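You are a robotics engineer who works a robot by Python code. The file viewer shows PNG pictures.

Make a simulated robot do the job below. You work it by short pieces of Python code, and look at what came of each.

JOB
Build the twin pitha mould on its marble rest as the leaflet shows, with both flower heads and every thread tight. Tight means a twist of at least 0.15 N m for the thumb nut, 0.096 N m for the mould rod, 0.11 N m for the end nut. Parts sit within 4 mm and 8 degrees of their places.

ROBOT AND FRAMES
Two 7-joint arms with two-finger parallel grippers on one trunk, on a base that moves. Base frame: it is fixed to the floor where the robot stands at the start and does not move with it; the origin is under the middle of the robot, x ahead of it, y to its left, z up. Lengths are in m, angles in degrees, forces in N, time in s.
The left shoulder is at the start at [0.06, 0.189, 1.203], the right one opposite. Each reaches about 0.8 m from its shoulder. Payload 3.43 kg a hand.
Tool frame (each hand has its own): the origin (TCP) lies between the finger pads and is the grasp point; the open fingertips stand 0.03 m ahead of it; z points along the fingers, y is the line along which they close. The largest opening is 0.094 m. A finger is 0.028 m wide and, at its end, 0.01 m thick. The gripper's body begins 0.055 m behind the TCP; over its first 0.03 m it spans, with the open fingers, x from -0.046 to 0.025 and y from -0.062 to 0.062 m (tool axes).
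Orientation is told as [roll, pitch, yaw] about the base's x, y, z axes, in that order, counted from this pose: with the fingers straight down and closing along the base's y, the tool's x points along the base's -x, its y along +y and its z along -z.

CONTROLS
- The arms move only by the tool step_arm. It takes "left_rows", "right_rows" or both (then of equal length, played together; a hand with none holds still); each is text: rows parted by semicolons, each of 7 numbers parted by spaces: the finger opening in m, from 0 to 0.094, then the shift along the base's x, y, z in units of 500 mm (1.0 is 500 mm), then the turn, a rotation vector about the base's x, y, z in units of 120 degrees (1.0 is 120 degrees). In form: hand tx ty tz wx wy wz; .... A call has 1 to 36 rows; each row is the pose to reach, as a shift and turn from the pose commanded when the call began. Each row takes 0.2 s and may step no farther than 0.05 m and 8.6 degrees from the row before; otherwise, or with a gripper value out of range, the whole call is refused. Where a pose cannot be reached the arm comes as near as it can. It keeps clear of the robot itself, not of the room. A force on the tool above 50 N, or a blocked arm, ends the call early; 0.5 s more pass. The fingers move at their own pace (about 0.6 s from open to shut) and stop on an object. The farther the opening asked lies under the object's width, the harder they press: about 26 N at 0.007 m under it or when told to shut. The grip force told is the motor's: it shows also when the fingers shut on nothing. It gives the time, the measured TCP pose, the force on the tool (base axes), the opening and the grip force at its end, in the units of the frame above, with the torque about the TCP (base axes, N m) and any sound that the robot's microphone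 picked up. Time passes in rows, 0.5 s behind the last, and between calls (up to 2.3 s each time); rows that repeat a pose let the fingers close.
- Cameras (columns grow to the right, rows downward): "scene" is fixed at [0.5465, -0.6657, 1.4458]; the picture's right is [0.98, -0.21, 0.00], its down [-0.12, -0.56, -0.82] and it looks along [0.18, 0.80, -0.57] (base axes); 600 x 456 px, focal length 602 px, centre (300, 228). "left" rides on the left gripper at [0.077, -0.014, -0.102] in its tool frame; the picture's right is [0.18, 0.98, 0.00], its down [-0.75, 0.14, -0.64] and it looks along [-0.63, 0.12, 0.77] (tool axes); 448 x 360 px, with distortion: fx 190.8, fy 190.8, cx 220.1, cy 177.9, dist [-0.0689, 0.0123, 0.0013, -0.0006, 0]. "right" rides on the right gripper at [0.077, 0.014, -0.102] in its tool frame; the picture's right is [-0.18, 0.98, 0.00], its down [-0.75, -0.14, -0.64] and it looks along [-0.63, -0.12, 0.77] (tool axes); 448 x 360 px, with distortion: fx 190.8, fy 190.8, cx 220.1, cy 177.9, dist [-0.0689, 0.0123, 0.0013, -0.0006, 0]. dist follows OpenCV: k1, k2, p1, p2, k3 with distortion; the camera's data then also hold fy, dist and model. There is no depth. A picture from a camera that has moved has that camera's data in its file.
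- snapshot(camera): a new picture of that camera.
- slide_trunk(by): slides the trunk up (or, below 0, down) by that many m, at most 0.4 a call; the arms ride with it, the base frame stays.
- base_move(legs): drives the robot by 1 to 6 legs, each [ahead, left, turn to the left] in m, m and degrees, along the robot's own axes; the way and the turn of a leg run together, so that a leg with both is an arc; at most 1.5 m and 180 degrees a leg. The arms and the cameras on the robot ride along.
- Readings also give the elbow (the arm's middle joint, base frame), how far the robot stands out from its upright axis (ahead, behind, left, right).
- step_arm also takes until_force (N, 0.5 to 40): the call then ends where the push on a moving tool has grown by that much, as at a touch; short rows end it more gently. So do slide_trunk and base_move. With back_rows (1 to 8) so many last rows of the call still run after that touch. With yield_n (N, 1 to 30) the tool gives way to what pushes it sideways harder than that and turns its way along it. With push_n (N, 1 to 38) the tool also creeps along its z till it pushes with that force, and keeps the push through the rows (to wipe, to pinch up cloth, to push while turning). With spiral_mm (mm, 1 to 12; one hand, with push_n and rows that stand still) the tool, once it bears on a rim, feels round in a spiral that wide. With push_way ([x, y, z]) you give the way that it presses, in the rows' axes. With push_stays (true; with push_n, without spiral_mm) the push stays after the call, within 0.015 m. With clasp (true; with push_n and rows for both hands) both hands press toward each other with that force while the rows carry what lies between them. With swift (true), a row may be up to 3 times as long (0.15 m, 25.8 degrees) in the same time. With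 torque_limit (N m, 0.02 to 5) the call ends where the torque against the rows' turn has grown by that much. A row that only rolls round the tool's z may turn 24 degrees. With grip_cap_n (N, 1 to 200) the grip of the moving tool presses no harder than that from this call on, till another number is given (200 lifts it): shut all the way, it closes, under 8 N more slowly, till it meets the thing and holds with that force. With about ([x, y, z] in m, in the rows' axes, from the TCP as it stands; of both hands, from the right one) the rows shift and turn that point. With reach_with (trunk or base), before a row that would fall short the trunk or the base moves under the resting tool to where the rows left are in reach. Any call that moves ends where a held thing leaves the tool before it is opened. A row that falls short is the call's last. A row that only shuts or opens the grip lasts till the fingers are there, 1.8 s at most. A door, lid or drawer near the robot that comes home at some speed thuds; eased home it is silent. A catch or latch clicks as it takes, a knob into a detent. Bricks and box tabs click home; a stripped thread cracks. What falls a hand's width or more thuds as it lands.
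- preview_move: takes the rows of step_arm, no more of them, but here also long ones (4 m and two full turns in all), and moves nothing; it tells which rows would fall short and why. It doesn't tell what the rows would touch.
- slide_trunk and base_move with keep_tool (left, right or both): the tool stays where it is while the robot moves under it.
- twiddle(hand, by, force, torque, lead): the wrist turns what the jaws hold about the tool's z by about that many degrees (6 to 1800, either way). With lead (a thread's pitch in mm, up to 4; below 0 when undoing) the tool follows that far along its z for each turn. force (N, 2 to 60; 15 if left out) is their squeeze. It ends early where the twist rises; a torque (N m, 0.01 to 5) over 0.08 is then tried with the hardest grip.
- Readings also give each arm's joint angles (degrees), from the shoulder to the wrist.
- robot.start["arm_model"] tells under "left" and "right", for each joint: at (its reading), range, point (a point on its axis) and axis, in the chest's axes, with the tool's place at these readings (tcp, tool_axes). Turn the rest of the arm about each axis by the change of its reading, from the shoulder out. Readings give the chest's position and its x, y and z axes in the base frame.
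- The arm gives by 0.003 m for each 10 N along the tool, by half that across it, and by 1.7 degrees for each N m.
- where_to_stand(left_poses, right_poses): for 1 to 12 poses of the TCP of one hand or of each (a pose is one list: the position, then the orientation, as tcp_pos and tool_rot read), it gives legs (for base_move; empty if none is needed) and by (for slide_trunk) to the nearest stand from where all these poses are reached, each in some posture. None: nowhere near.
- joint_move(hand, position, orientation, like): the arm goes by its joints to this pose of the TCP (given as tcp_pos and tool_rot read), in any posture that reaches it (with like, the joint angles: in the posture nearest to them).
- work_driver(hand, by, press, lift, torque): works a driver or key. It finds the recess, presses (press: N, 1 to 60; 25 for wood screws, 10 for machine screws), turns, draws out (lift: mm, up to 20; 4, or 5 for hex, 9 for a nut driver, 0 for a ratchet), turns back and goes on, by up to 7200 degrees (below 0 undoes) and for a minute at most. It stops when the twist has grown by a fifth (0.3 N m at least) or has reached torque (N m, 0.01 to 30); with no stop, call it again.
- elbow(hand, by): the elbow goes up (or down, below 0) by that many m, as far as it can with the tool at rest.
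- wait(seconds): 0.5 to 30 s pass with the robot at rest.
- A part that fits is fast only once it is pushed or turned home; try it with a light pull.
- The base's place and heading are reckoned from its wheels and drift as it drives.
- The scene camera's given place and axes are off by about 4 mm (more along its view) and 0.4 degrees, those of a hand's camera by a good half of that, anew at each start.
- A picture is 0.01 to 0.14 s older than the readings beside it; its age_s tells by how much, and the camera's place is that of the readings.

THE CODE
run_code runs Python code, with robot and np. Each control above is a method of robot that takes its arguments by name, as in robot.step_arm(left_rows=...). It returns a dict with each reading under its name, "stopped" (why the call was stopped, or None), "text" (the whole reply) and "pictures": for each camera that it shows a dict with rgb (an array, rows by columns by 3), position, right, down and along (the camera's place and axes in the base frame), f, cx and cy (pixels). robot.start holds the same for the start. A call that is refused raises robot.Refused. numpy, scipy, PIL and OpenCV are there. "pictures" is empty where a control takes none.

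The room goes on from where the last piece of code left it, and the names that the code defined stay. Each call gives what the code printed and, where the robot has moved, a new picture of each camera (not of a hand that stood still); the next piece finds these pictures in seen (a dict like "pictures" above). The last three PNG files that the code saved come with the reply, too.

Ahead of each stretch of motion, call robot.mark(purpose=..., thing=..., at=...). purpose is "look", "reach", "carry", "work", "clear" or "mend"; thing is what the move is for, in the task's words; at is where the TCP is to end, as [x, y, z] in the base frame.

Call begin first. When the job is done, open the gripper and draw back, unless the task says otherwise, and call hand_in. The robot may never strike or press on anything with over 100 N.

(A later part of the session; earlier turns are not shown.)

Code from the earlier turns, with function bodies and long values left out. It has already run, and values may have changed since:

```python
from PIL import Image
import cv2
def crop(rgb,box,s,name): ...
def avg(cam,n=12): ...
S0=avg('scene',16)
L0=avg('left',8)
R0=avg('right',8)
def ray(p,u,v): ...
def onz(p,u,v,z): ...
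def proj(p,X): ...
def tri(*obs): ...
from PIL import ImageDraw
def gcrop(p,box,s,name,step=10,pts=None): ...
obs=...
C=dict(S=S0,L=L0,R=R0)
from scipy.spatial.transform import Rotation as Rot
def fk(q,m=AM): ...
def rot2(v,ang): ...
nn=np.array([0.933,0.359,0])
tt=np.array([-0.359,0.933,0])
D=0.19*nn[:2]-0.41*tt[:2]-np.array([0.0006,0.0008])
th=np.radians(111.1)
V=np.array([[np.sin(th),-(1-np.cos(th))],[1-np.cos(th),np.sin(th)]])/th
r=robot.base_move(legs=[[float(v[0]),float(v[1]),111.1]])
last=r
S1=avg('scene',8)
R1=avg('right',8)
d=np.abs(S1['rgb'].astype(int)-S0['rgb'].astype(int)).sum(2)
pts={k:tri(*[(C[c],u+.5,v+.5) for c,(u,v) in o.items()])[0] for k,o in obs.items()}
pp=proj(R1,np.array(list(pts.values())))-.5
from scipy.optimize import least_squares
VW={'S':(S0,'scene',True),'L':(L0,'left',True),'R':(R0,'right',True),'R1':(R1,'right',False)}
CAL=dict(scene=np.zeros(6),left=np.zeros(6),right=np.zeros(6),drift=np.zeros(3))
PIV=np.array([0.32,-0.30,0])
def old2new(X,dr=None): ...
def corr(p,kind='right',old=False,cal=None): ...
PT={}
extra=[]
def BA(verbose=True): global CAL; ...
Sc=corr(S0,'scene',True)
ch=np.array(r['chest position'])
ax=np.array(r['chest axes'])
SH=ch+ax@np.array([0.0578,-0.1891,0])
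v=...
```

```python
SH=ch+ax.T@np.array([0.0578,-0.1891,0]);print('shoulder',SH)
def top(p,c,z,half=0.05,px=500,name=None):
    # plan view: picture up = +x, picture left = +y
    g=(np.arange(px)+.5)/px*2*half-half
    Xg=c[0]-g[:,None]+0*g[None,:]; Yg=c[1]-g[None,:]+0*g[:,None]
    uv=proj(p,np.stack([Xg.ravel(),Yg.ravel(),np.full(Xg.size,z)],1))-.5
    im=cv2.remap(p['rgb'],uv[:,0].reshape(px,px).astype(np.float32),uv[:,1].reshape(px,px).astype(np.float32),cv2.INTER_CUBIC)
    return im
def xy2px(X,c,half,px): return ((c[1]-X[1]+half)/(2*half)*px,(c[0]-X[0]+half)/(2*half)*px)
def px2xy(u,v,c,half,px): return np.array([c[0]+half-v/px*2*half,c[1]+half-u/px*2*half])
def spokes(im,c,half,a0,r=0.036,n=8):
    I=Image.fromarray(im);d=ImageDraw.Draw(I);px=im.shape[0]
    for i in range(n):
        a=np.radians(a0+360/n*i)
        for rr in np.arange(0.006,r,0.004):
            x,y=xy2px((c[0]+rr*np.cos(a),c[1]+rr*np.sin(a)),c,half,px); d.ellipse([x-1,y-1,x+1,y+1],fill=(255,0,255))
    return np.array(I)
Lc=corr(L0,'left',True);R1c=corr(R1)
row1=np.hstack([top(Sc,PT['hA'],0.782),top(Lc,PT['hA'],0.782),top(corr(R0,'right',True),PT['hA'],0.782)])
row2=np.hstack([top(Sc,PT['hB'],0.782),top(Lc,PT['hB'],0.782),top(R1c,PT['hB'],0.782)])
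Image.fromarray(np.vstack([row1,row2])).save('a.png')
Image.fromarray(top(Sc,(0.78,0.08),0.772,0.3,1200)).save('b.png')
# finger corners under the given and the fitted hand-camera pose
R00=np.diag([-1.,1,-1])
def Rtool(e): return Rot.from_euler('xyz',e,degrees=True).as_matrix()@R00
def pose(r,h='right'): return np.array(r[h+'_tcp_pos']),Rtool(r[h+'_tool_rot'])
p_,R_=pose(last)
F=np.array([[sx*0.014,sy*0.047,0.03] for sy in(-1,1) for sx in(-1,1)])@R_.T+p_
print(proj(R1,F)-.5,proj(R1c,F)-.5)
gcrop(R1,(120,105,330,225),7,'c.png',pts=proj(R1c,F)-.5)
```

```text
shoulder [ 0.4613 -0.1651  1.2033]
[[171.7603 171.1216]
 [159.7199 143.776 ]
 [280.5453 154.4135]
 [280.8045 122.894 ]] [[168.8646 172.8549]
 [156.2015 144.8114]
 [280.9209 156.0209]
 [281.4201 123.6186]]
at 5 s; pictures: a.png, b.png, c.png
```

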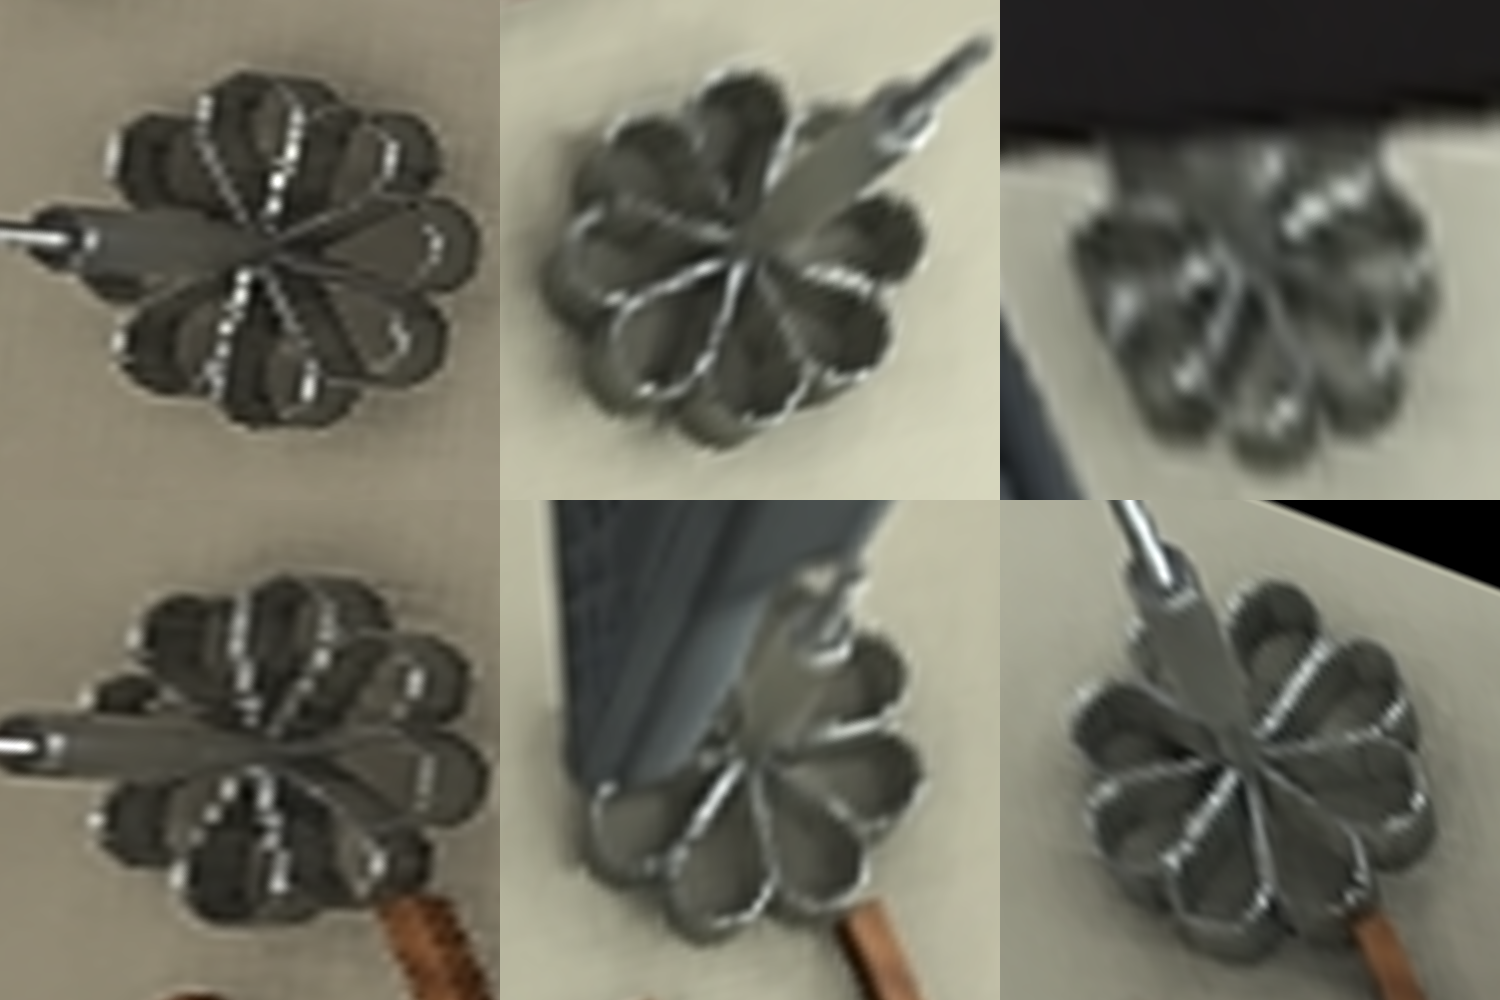

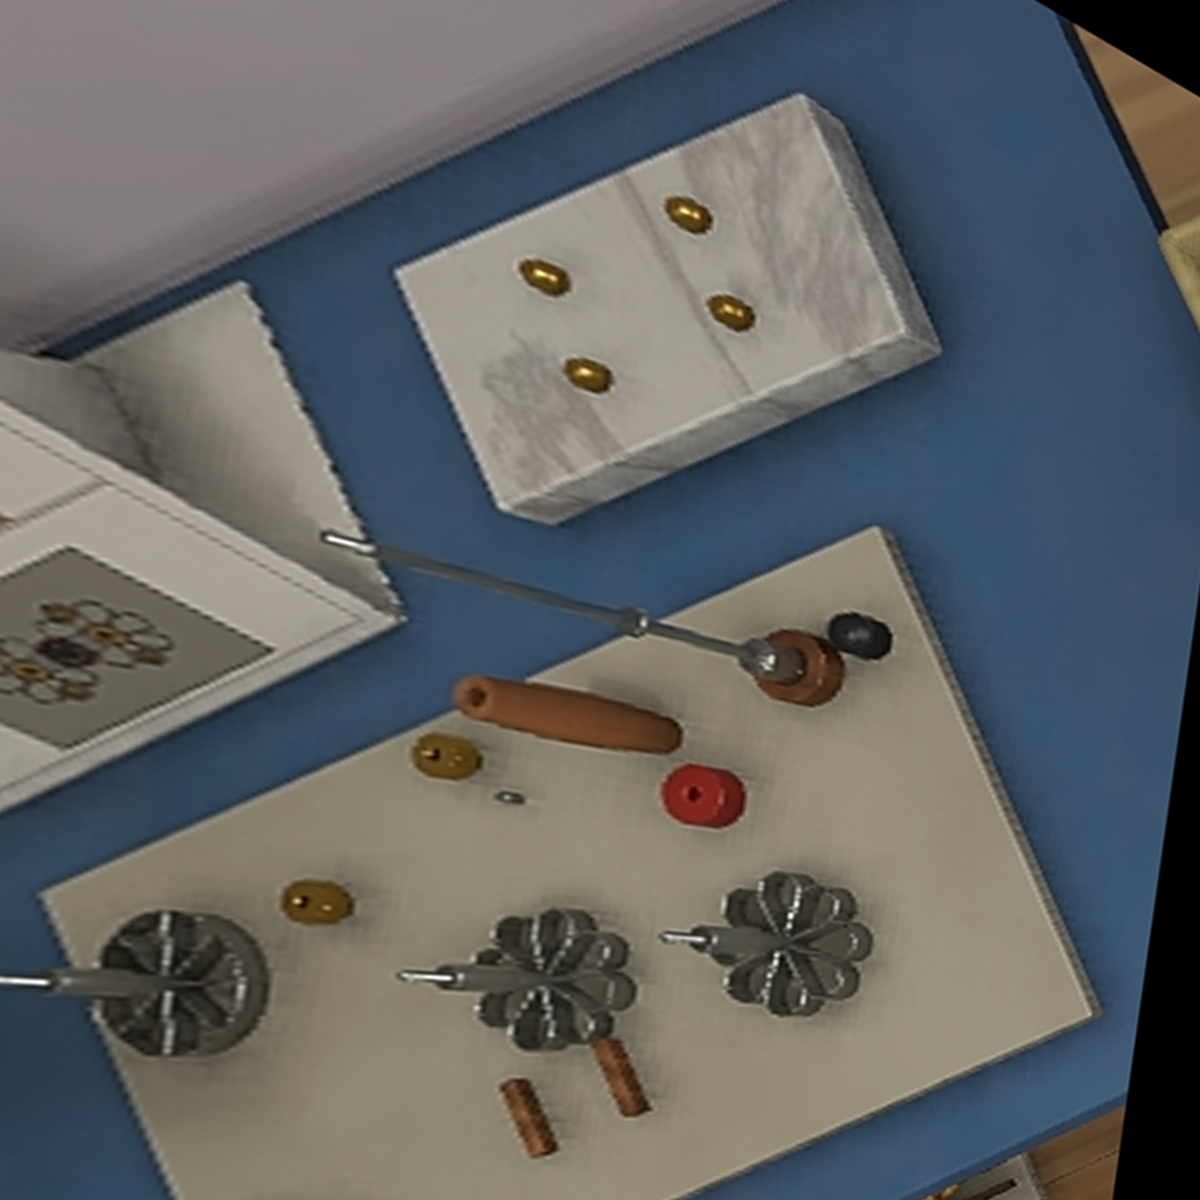

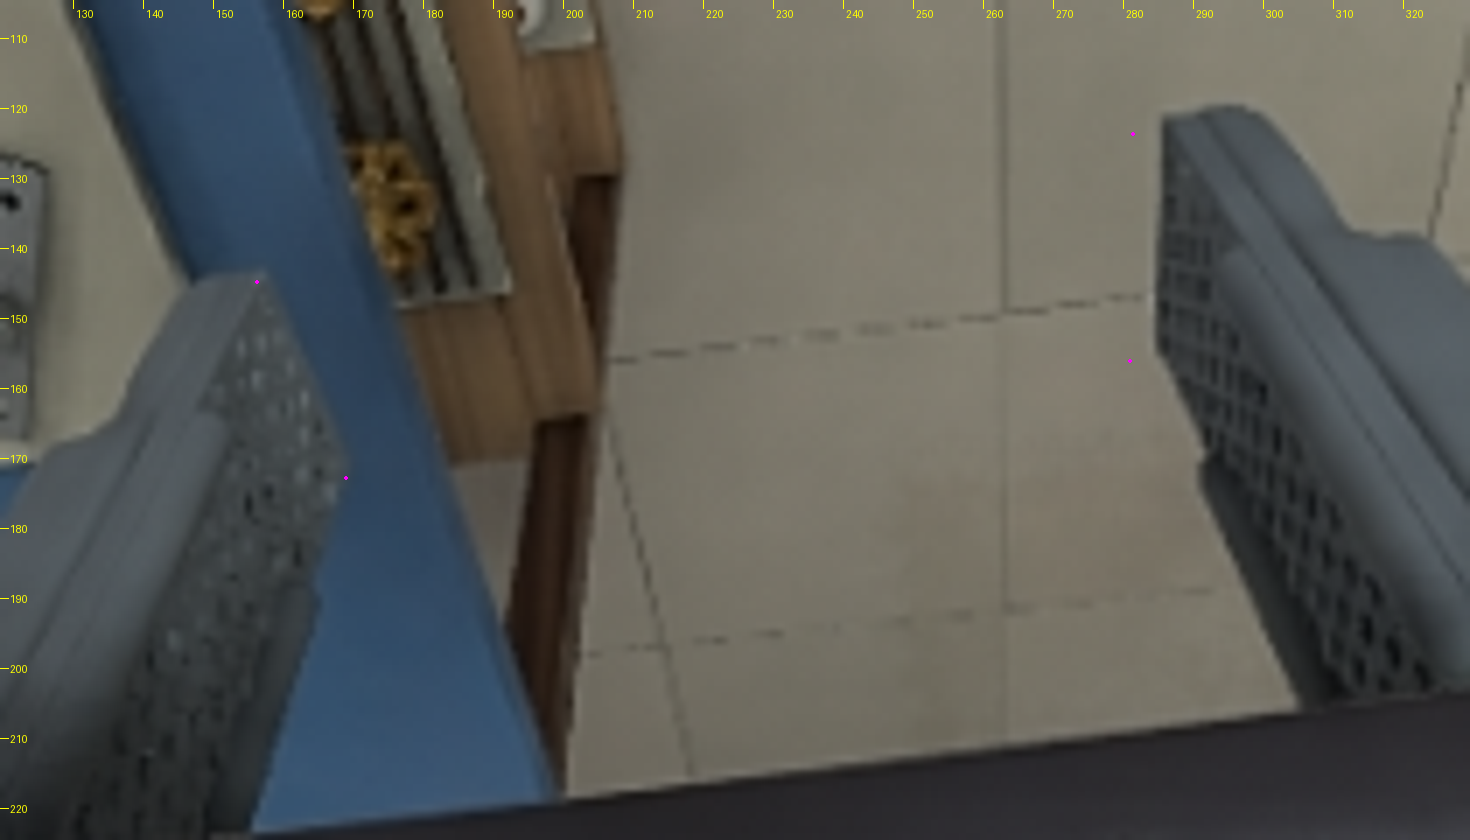

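```python
FP=(R1,)+pose(last)
def fing_res(Pn,cal):
    pc=corr(FP[0],'right',False,cal)
    F=np.array([[sx*0.014,sy*0.047,0.03] for sy in(-1,1) for sx in(-1,1)])@FP[2].T+FP[1]
    e=proj(pc,F)-.5-np.array([[169,170.5],[157.5,143.5],[284.5,154.5],[285.7,121]])
    return list(e.ravel()/1.5)+list(e.mean(0)/np.array([0.5,0.8]))
extra=[fing_res]
BA()
from scipy.interpolate import PchipInterpolator
CMD=dict(p=pose(last)[0],R=pose(last)[1],g=0.094)
def sync(r):
    CMD['p'],CMD['R']=pose(r)
def plan(wps,v=0.04,w=7.5,acc=3,hold=0,grip_from=0.0,grip_to=1.0):
    # wps: list of (pos, [roll,pitch,yaw] or yaw or None, opening or None); a smooth path from the commanded pose
    P=[CMD['p']];RV=[np.zeros(3)];G=[CMD['g']]
    for p,e,g in wps:
        P.append(np.array(p,float))
        if e is None: RV.append(RV[-1])
        else:
            Rt=Rtool([0,0,e] if np.isscalar(e) else e); RV.append(Rot.from_matrix(Rt@CMD['R'].T).as_rotvec())
        G.append(G[-1] if g is None else g)
    P=np.array(P);RV=np.array(RV);G=np.array(G)
    d=np.maximum(np.maximum(np.linalg.norm(np.diff(P,axis=0),axis=1)/v,np.degrees(np.linalg.norm(np.diff(RV,axis=0),axis=1))/w),1e-3)
    s=np.r_[0,np.cumsum(d)]
    f=PchipInterpolator(s,np.c_[P,RV,G]); ss=np.linspace(0,s[-1],600);Y=f(ss)
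    dd=np.maximum(np.maximum(np.linalg.norm(np.diff(Y[:,:3],axis=0),axis=1)/v,np.degrees(np.linalg.norm(np.diff(Y[:,3:6],axis=0),axis=1))/w),1e-9)
    L=np.r_[0,np.cumsum(dd)]
    N=1
    while True:
        k=np.arange(N); sp=np.minimum(1,np.minimum(k+1,N-k)/acc)
        if sp.sum()>=L[-1]: break
        N+=1
    u=np.cumsum(sp)/sp.sum()*L[-1]; Z=f(np.interp(u,L,ss))
    Z=np.vstack([Z]+[Z[-1:]]*hold)
    return Z
def rowtext(Z):
    return '; '.join('%.4f %.5f %.5f %.5f %.5f %.5f %.5f'%(np.clip(z[6],0,0.094),*((z[:3]-CMD['p'])/0.5),*(np.degrees(z[3:6])/120)) for z in Z)
def brief(r):
    print('t',r['t'],'stopped',r['stopped'],'pos',r['right_tcp_pos'],'rot',r['right_tool_rot'],'F',r['right_force'],'T',r['right_ft_torque'],'w',r['right_gripper_width'],'gf',r['right_grasp_force'],'q',r['right_joint angles'],'chest z',r['chest position'][2])
    known={'stopped','text','t','pictures','trunk travel left (down, up)','robot x, y, heading','stands out','chest position','chest axes'}
    ex={k:v for k,v in r.items() if k not in known and not k.startswith('left_') and k not in('right_tcp_pos','right_tool_rot','right_force','right_ft_torque','right_gripper_width','right_grasp_force','right_joint angles','right_elbow')}
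    if ex: print('   ',ex)
def run(Z,**kw):
    global last
    r=robot.step_arm(right_rows=rowtext(Z),**kw); last=r; brief(r)
    CMD['g']=float(Z[-1,6])
    if r['stopped'] or 'push_n' in kw or 'yield_n' in kw: sync(r)
    else:
        CMD['R']=Rot.from_rotvec(Z[-1,3:6]).as_matrix()@CMD['R'];CMD['p']=Z[-1,:3].copy()
    return r
def prev(Z): print(len(Z),'rows:',robot.preview_move(right_rows=rowtext(Z))['text'])
hA=PT['hA']
Z=plan([((0.47,0.03,0.975),60,0.07),((hA[0],hA[1],0.895),4.5,0.05)])
prev(Z)
```

```text
scene [ 0.5  3.3 -1.8] [-0.12  0.28 -0.08] sd [3.3 3.1 3.5]
left [-0.8  2.6 -3.6] [-0.06 -0.07  0.05] sd [1.8 1.7 1.9]
right [-1.2 -0.9  7.4] [-0.08  0.28 -0.18] sd [0.5 0.7 1.5]
drift [-0.0051 -0.0017] 4.3456502594588615
hA [ 0.6085 -0.016   0.8351] sd [2.2 1.8 2.2] {'S': 0.1, 'L': 0.1}
hB [0.5908 0.1022 0.8347] sd [2.  1.7 2.1] {'S': 0.0, 'L': 0.4, 'R1': 0.2}
wheel [0.5883 0.2862 0.8349] sd [2.1 2.5 2.3] {'S': 0.3, 'L': 0.4, 'R': 0.3, 'R1': 0.5}
n1 [0.6285 0.2161 0.7832] sd [2.2 2.2 2.4] {'S': 0.2, 'L': 0.1, 'R1': 0.2}
n2 [0.7013 0.1523 0.7835] sd [2.4 2.3 2.5] {'S': 0.0, 'L': 0.1}
red [0.6822 0.0259 0.7817] sd [2.4 2.  2.4] {'S': 0.2, 'L': 0.2}
rodtip [ 0.7456 -0.02    0.9562] sd [2.7 2.3 1.9] {'S': 0.1, 'L': 0.1}
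rodcol [ 0.7455 -0.0201  0.853 ] sd [2.7 2.2 2.2] {'S': 0.0, 'L': 0.1}
yh1 [0.4581 0.1883 0.7745] sd [1.4 1.9 2.4] {'S': 0.3, 'L': 0.2, 'R': 0.2, 'R1': 0.1}
yh2 [0.4628 0.2637 0.7745] sd [1.5 2.3 2.6] {'S': 0.4, 'L': 0.1, 'R': 0.2, 'R1': 0.4}
ytip [0.4595 0.2241 0.7964] sd [1.5 2.1 2.4] {'S': 0.7, 'L': 0.2, 'R': 0.4, 'R1': 0.7}
m1 [0.3892 0.2575 0.7678] sd [1.4 2.3 2.6] {'S': 0.4, 'L': 0.1, 'R': 0.3}
m2 [0.6345 0.3673 0.7687] sd [2.5 3.1 2.8] {'S': 0.1, 'L': 0.1, 'R': 0.4, 'R1': 0.4}
m3 [ 0.5741 -0.1588  0.7661] sd [2.6 1.9 2.6] {'S': 0.2, 'R': 0.5}
18 rows: every row is in reach
at 5 s; pictures: scene
```

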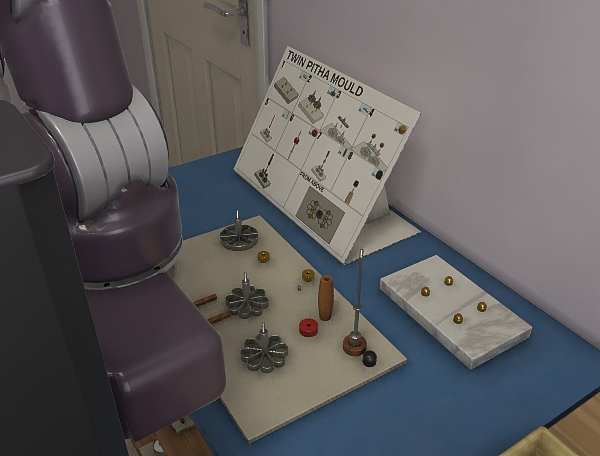

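```python
robot.mark(purpose='reach',thing='flower head',at=[float(hA[0]),float(hA[1]),0.822])
r=run(Z)
R2=avg('right',6);S2=avg('scene',4)
R2c=corr(R2)
gcrop(R2,(0,0,448,230),3.3,'a.png',step=20,pts=proj(R2c,np.array(list(PT.values())))-.5)
Image.fromarray(top(R2c,PT['hA'],0.780,0.05,900)).save('b.png')
```

```text
t 9.8 stopped None pos [0.6088, -0.0162, 0.8949] rot [-0.2, 0.1, 4.4] F [0.0, 0.1, -0.9] T [-0.01, -0.04, 0.02] w 0.0509 gf 0.2 q [72.1, 2.1, 72.5, 104.3, 1.0, 1.2, 39.5] chest z 1.2028
    {"right joints allow a turn about the tool's z of": [290.0, -360.0]}
at 10 s; pictures: scene, right, a.png, b.png
```

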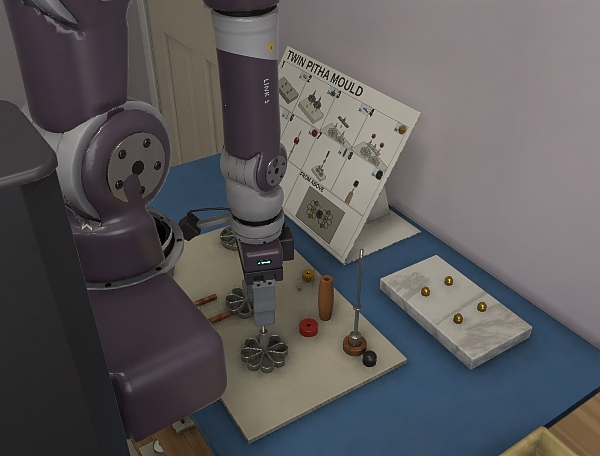

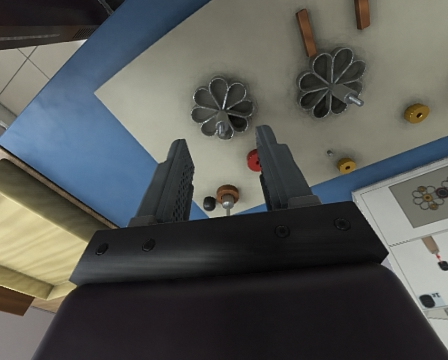

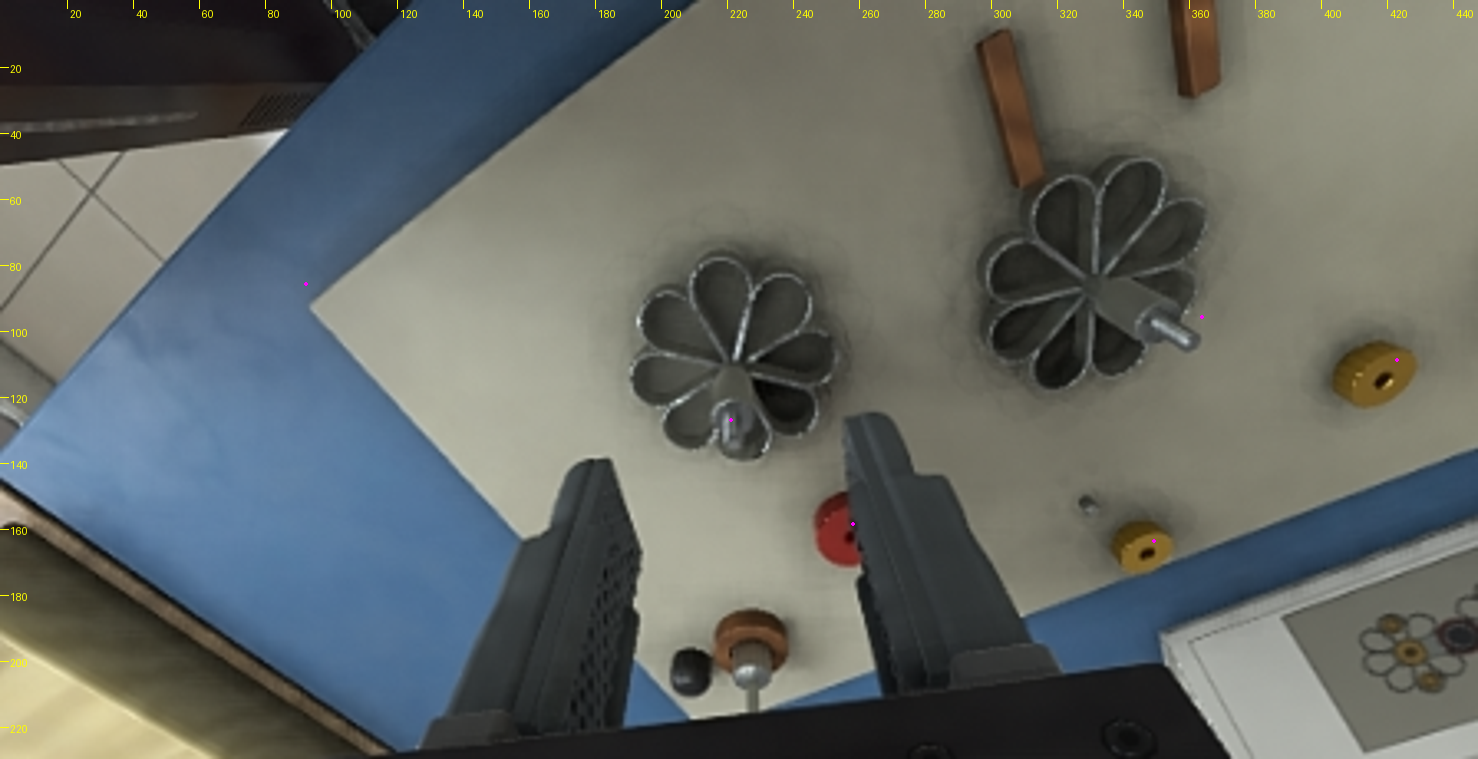

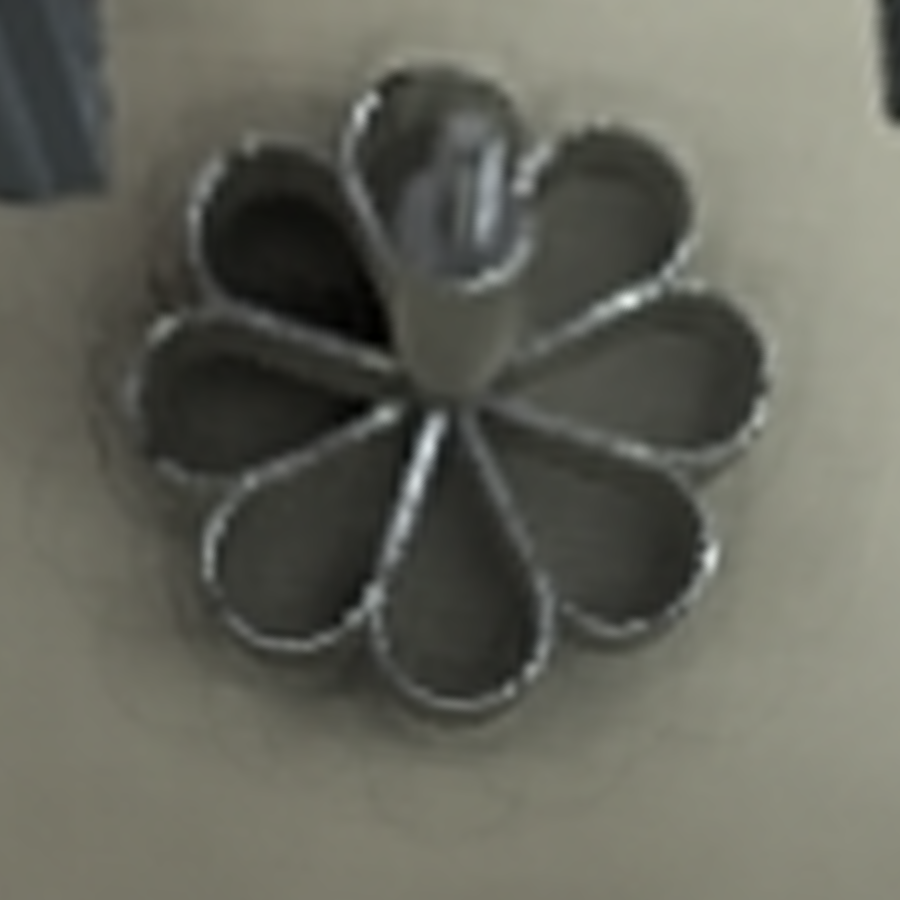

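```python
gcrop(R2,(170,65,280,220),9,'a.png')
gcrop(R2,(285,35,440,185),9,'b.png')
gcrop(S2,(225,215,320,345),10,'c.png')
```

```text
at 10 s; pictures: a.png, b.png, c.png
```

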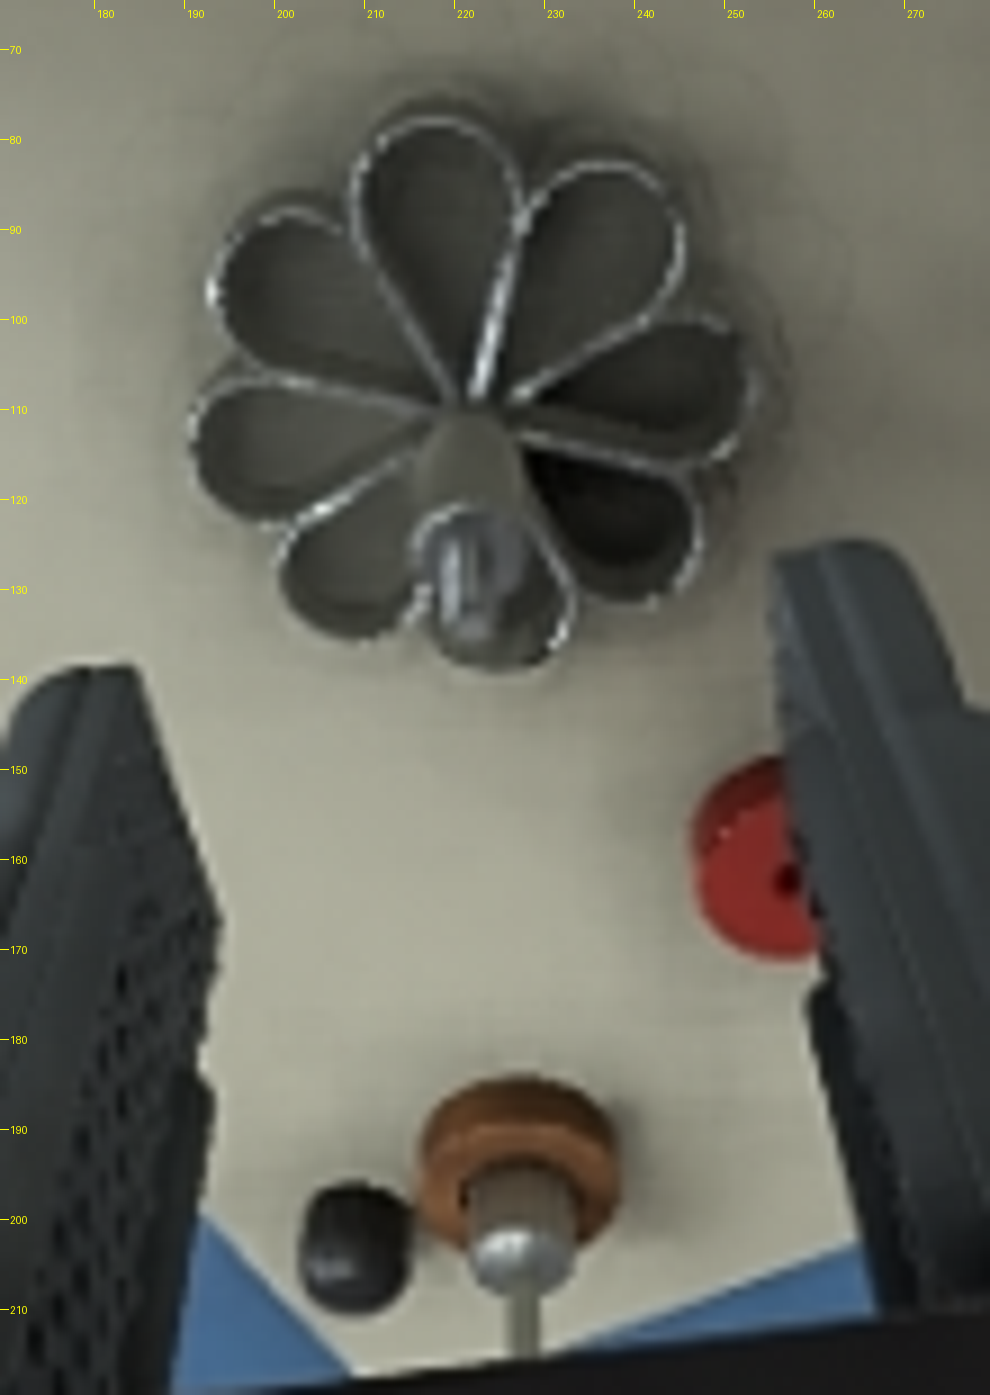

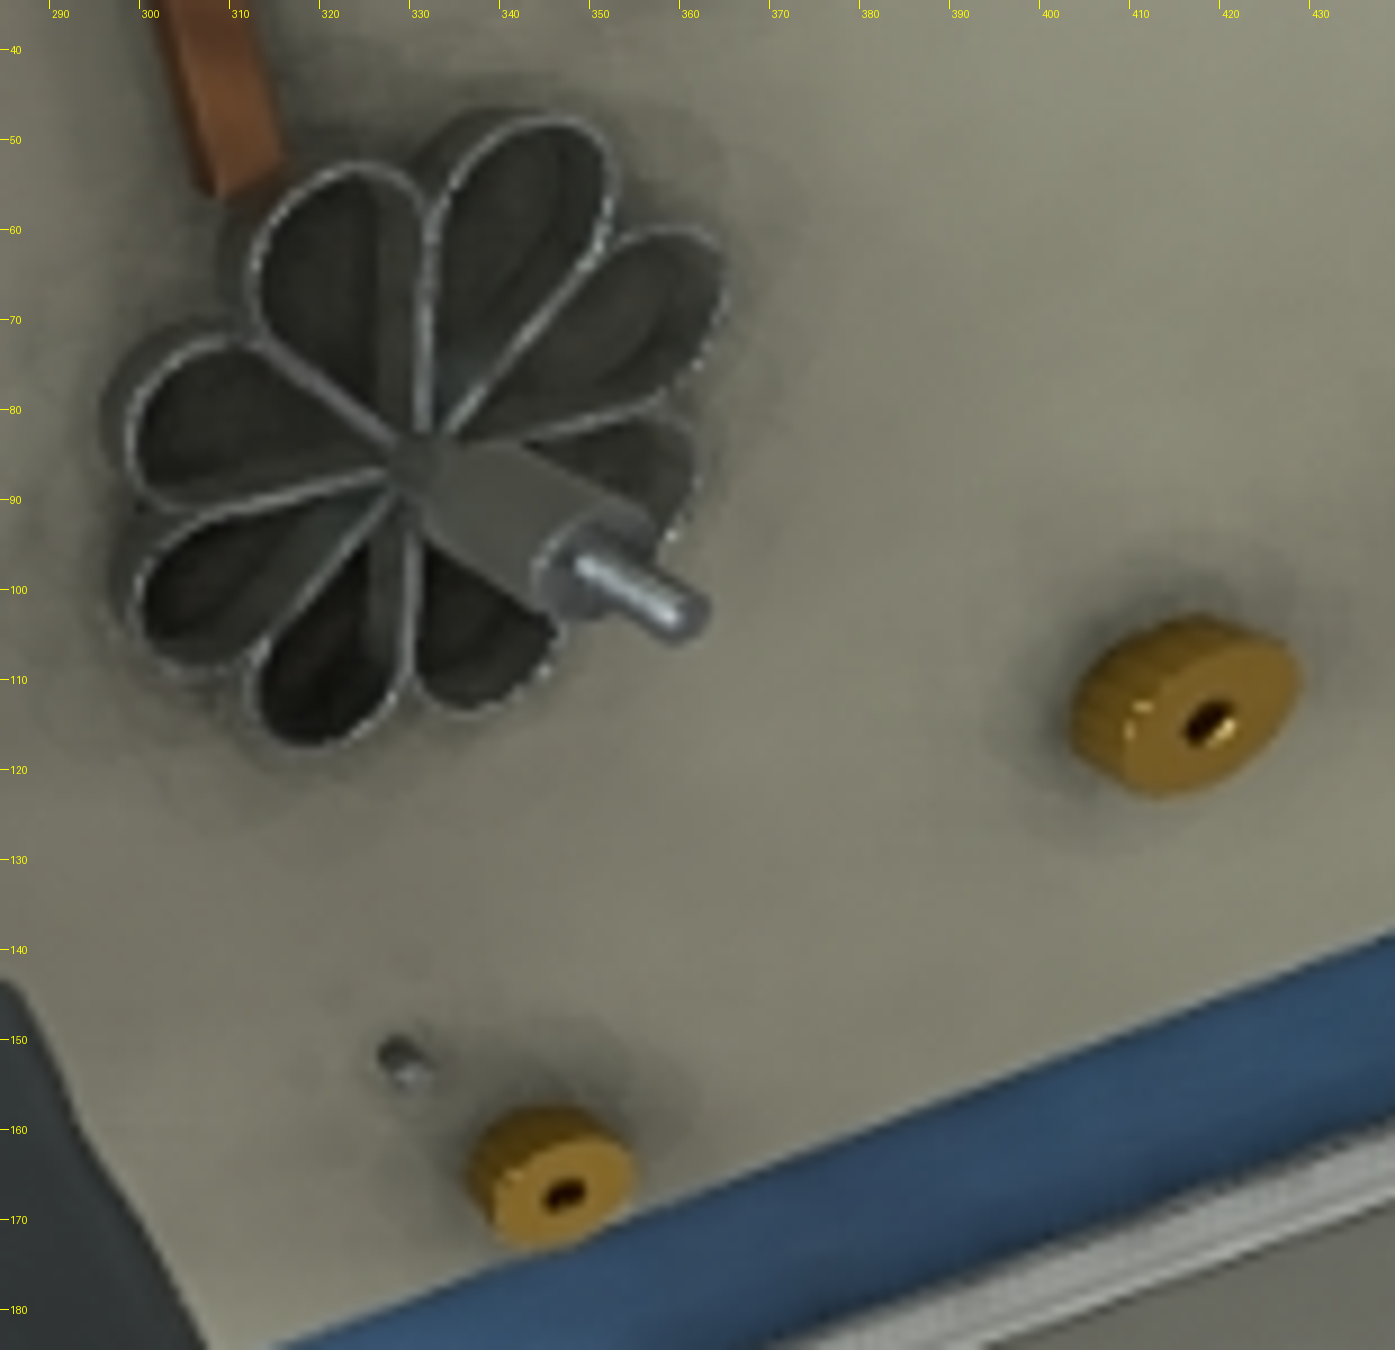

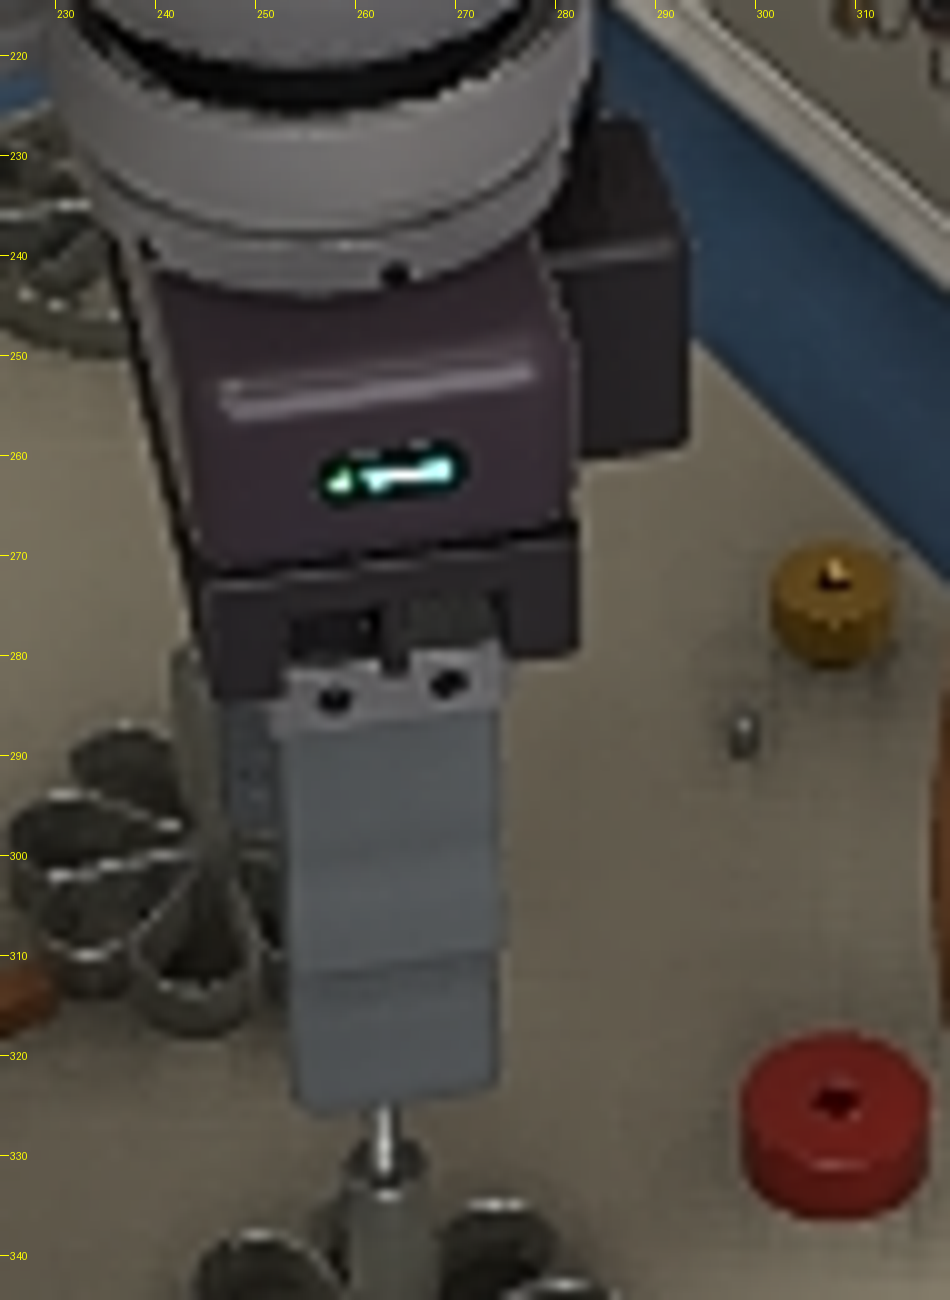

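```python
VW['R2']=(R2,'right',False)
for k,uv in dict(hA=(221.9,134.7),hB=(360.4,103.2),n1=(419.1,115.1),n2=(347.3,167.3),red=(257.3,162.3),m3=(93.1,92.5)).items(): obs[k]['R2']=uv
obs['hAh']=dict(S=(263.8,350.2),L=(72.4,117.4),R2=(221.9,111.3))
obs['hBh']=dict(S=(246.1,299.1),L=(140.2,121.9),R1=(34.4,68.8),R2=(331.2,85.9))
POSE2=pose(last)
def geo_res(P,cal):
    o=[]
    for a,b in (('hA','hAh'),('hB','hBh'),('rodtip','rodcol')): o+=list((P[a]-P[b])[:2]/0.0004)
    for a,b in (('hA','hB'),('hAh','hBh'),('n1','n2'),('m1','m2'),('m1','m3'),('yh1','yh2')): o.append((P[a]-P[b])[2]/0.0005)
    X=POSE2[1]@np.array([0,-0.0345,0.029])+POSE2[0]
    e=proj(corr(S0,'scene',True,cal),X)[0]-.5-np.array([263.8,324.0]); o+=[e[0]/0.5,e[1]/1.5]
    return o
extra=[fing_res,geo_res]
BA()
```

```text
scene [-1.   0.8 -4.5] [-0.12  0.23 -0.16] sd [2.8 2.3 2.9]
left [-0.   2.7 -7.9] [-0.06  0.02 -0.01] sd [1.5 1.6 1.4]
right [-1.5 -0.9  2.5] [-0.12  0.23 -0.32] sd [0.5 0.6 0.9]
drift [ 0.0016 -0.0027] 4.409487791265237
hA [ 0.6132 -0.0164  0.8378] sd [0.7 0.4 1.3] {'S': 0.4, 'L': 0.3, 'R2': 0.5}
hB [0.5944 0.1018 0.8375] sd [0.7 0.6 1.3] {'S': 0.2, 'L': 0.3, 'R1': 0.7, 'R2': 0.2}
wheel [0.5917 0.2863 0.8374] sd [1.3 1.4 1.6] {'S': 0.4, 'L': 0.4, 'R': 0.4, 'R1': 0.6}
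n1 [0.6326 0.216  0.7858] sd [1.1 1.1 1.5] {'S': 0.2, 'L': 0.2, 'R1': 0.5, 'R2': 0.5}
n2 [0.7054 0.1523 0.7858] sd [1.2 1.  1.5] {'S': 0.2, 'L': 0.1, 'R2': 0.1}
red [0.6865 0.0254 0.7844] sd [1.  0.7 1.5] {'S': 0.2, 'L': 0.3, 'R2': 0.2}
rodtip [ 0.75   -0.0201  0.9592] sd [1.  0.9 1.2] {'S': 0.0, 'L': 0.1}
rodcol [ 0.75   -0.0201  0.8558] sd [1.  0.9 1.4] {'S': 0.1, 'L': 0.1}
yh1 [0.4614 0.1878 0.7767] sd [0.8 1.  1.6] {'S': 0.2, 'L': 0.2, 'R': 0.3, 'R1': 0.5}
yh2 [0.4659 0.2635 0.7766] sd [1.  1.3 1.6] {'S': 0.2, 'L': 0.2, 'R': 0.2, 'R1': 0.5}
ytip [0.4627 0.2237 0.7986] sd [0.9 1.2 1.7] {'S': 0.9, 'L': 0.2, 'R': 0.4, 'R1': 0.9}
m1 [0.3923 0.2567 0.7707] sd [1.  1.3 1.5] {'S': 0.3, 'L': 0.3, 'R': 0.2}
m2 [0.638  0.368  0.7708] sd [1.6 1.7 1.6] {'S': 0.1, 'L': 0.0, 'R': 0.3, 'R1': 0.4}
m3 [ 0.5785 -0.1612  0.7709] sd [0.6 0.7 1.5] {'S': 0.4, 'R': 0.8, 'R2': 0.3}
hAh [ 0.6132 -0.0163  0.7821] sd [0.7 0.5 1.5] {'S': 0.5, 'L': 0.6, 'R2': 0.3}
hBh [0.5945 0.102  0.7822] sd [0.7 0.6 1.5] {'S': 0.5, 'L': 0.2, 'R1': 0.7, 'R2': 0.3}
at 10 s; pictures: none, as the robot has not moved
```

```python
from scipy.ndimage import map_coordinates,gaussian_filter
from scipy.optimize import minimize
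def petal_pts(c,z,a0,d=0.0257):
    a=d*np.sin(np.radians(22.5));P=[]
    for i in range(8):
        t=np.radians(a0+45*i); cc=np.array([np.cos(t),np.sin(t)])*d
        for s in np.radians(np.linspace(-105,105,15)): P.append(cc+a*np.array([np.cos(t+s),np.sin(t+s)]))
        tw=t+np.radians(22.5)
        for rr in np.linspace(0.008,0.022,7): P.append(rr*np.array([np.cos(tw),np.sin(tw)]))
    P=np.array(P);return np.c_[P+np.array(c[:2]),np.full(len(P),z)]
def ridge(p):
    g=p['rgb'].astype(float).mean(2); return np.clip(gaussian_filter(g,0.6)-gaussian_filter(g,1.6),-6,8)
def fit_petals(p,c,z,a0,d=0.0257,mask=None,fixd=False):
    Rr=ridge(p)
    def cost(x):
        uv=proj(p,petal_pts((x[0]/1000,x[1]/1000),z,x[2],d if fixd else x[3]/1000))-.5
        val=map_coordinates(Rr,[uv[:,1],uv[:,0]],order=3)
        if mask is not None: val=val*mask(uv)
        return -val.mean()
    x0=np.array([c[0]*1000,c[1]*1000,a0,d*1000])
    s=minimize(cost,x0,method='Nelder-Mead',options=dict(initial_simplex=np.vstack([x0,x0+np.eye(4)*0.7]),xatol=0.01))
    return s.x,s.fun
R2c=corr(R2)
fa=fit_petals(R2c,PT['hAh'],0.7821,4.5);fb=fit_petals(R2c,PT['hBh'],0.7821,31.5);print(fa,fb)
pp=np.vstack([proj(R2c,petal_pts(f[0][:2]/1000,0.7821,f[0][2],f[0][3]/1000)) for f in(fa,fb)])-.5
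gcrop(R2,(180,40,375,150),7,'a.png',pts=pp)
def zonaxis(p,xy,u,v):
    zs=np.linspace(0.74,1.2,4601);uv=proj(p,np.c_[np.full(len(zs),xy[0]),np.full(len(zs),xy[1]),zs])-.5
    e=np.linalg.norm(uv-[u,v],axis=1);i=e.argmin();return round(zs[i],4),round(e[i],1)
Sc=corr(S0,'scene',True)
print('stem top',zonaxis(R2c,PT['hB'],350.6,96.7),zonaxis(Sc,PT['hA'],263,330.5),zonaxis(Sc,PT['hB'],245,280))
print('stem dia',8.6*np.linalg.norm(PT['hA']-Sc['position'])/602)
```

```text
(array([613.4967, -16.6   ,   3.1307,  26.1834]), np.float64(-6.797032946592295)) (array([595.0151, 102.1998,  32.6859,  25.9901]), np.float64(-6.994971043998834))
stem top (np.float64(0.8214), np.float64(0.7)) (np.float64(0.8221), np.float64(0.3)) (np.float64(0.8224), np.float64(0.1))
stem dia 0.012616509777156355
at 10 s; pictures: a.png
```

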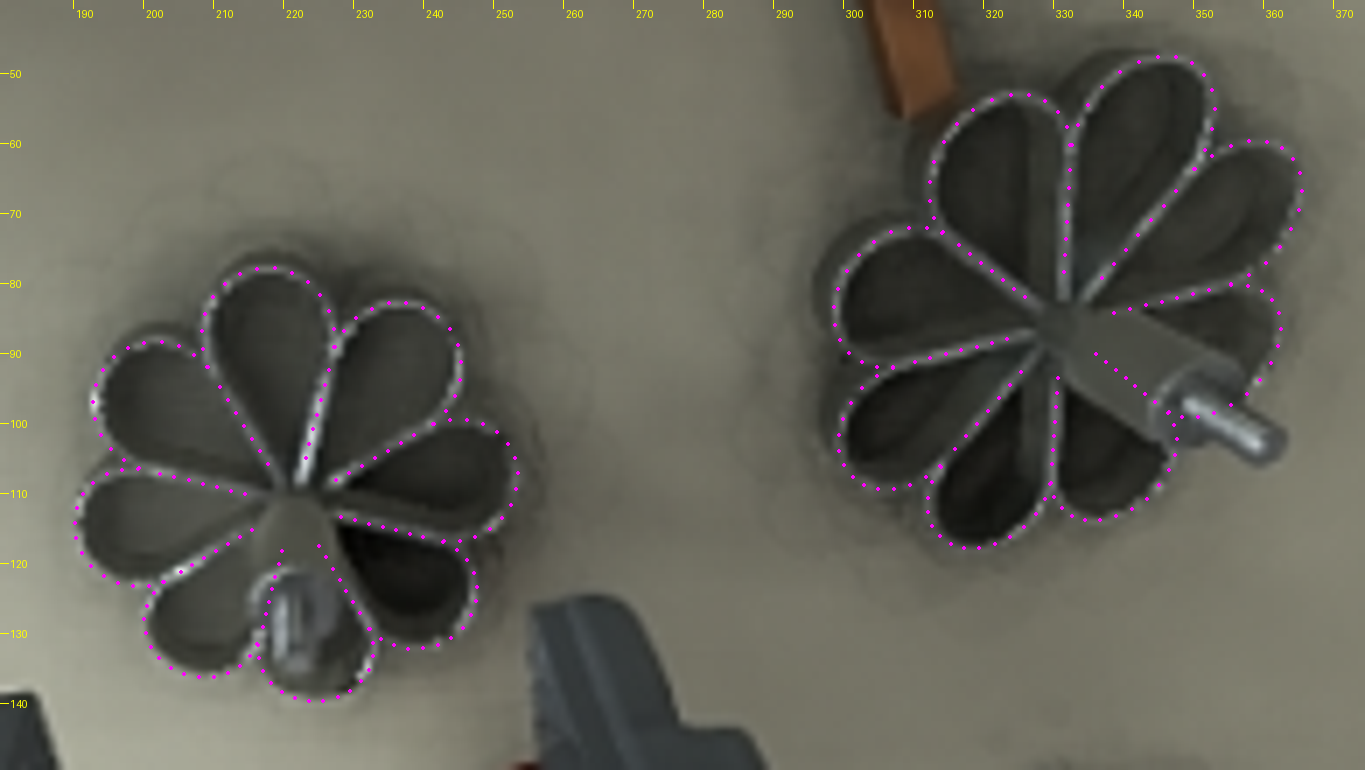

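```python
def addgrip(Z,g,n=1):
    z=Z[-1].copy();z[6]=g;return np.vstack([Z]+[z[None]]*n)
gA=np.array([0.6133,-0.0164,0.825])
Z=plan([((gA[0],gA[1],0.868),3.1,0.04),(gA,3.1,0.028)],v=0.025,acc=2,hold=1)
Z=addgrip(Z,0.0)
r=run(Z)
R3=avg('right',6);R3c=corr(R3);POSE3=pose(r)
f3=fit_petals(R3c,PT['hAh'],0.7821,3.1);print(f3)
gcrop(R3,(140,70,310,220),7,'a.png',pts=proj(R3c,petal_pts(f3[0][:2]/1000,0.7821,f3[0][2],f3[0][3]/1000))-.5)
```

```text
t 11.6 stopped None pos [0.6141, -0.0169, 0.8238] rot [-0.3, 0.3, 3.2] F [-0.2, 0.8, 0.6] T [0.02, 0.0, 0.01] w 0.0114 gf 25.8 q [73.4, 10.1, 88.5, 82.2, -0.3, -0.5, 40.9] chest z 1.2025
    {'right_mean force': [-0.09, 0.08, -0.04], "right joints allow a turn about the tool's z of": [290.0, -360.0]}
(array([612.9678, -17.495 ,   2.7652,  26.1707]), np.float64(-4.819592328498954))
at 12 s; pictures: scene, right, a.png
```

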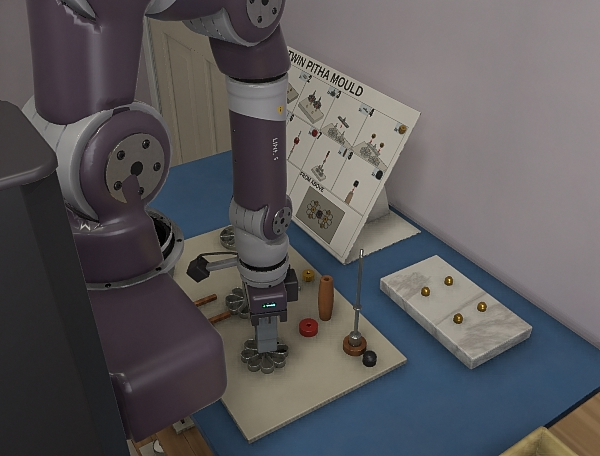

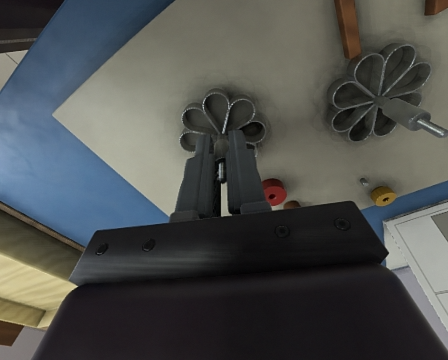

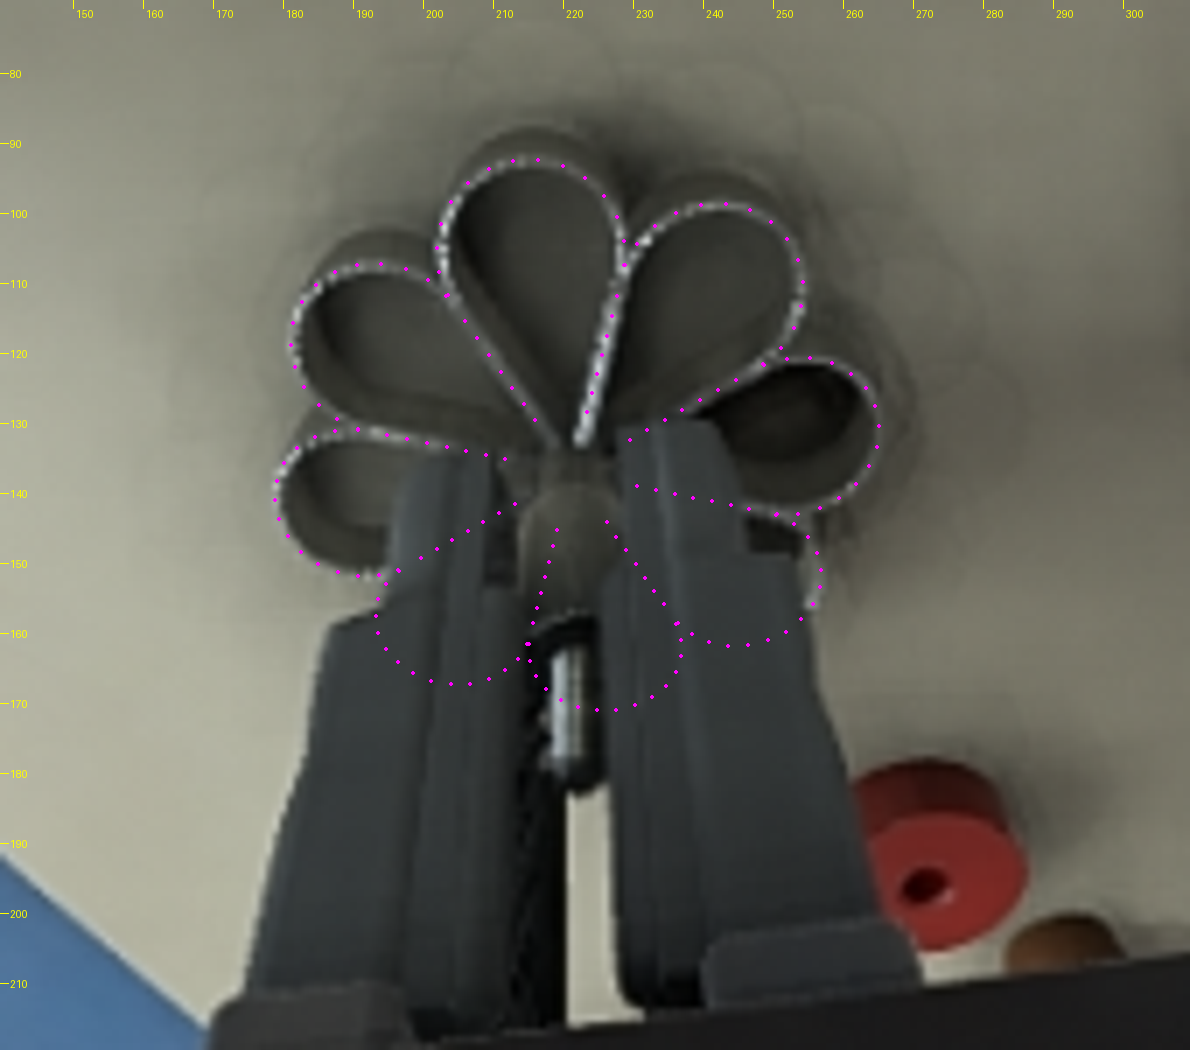

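```python
gcrop(R3,(320,30,448,215),7,'a.png')
gcrop(R3,(30,95,80,135),8,'b.png')
fb3=fit_petals(R3c,PT['hBh'],0.7821,32.7);print(fb3, proj(R3c,np.r_[fb3[0][:2]/1000,0.7821])-.5, proj(R2c,np.r_[fb[0][:2]/1000,0.7821])-.5,proj(R2c,np.r_[fa[0][:2]/1000,0.7821])-.5)
m4=onz(Sc,407,358.5,0.7708);print('m4',m4,zonaxis(Sc,m4,406.2,362))
for zt in (0.763,0.765):
    c=onz(Sc,471,369,zt);print(c,zonaxis(Sc,c,471.7,358))
gcrop(S0,(410,268,495,330),14,'c.png',step=5)
```

```text
(array([594.4857, 103.9397,  32.9338,  26.0331]), np.float64(-7.102290086048487)) [[377.74    99.7819]] [[331.0455  86.0664]] [[221.4421 111.7094]]
m4 [ 0.8244 -0.0512  0.7708] (np.float64(0.7622), np.float64(0.3))
[ 0.9162 -0.0775  0.763 ] (np.float64(0.7848), np.float64(1.3))
[ 0.9152 -0.0792  0.765 ] (np.float64(0.7868), np.float64(1.3))
at 12 s; pictures: a.png, b.png, c.png
```

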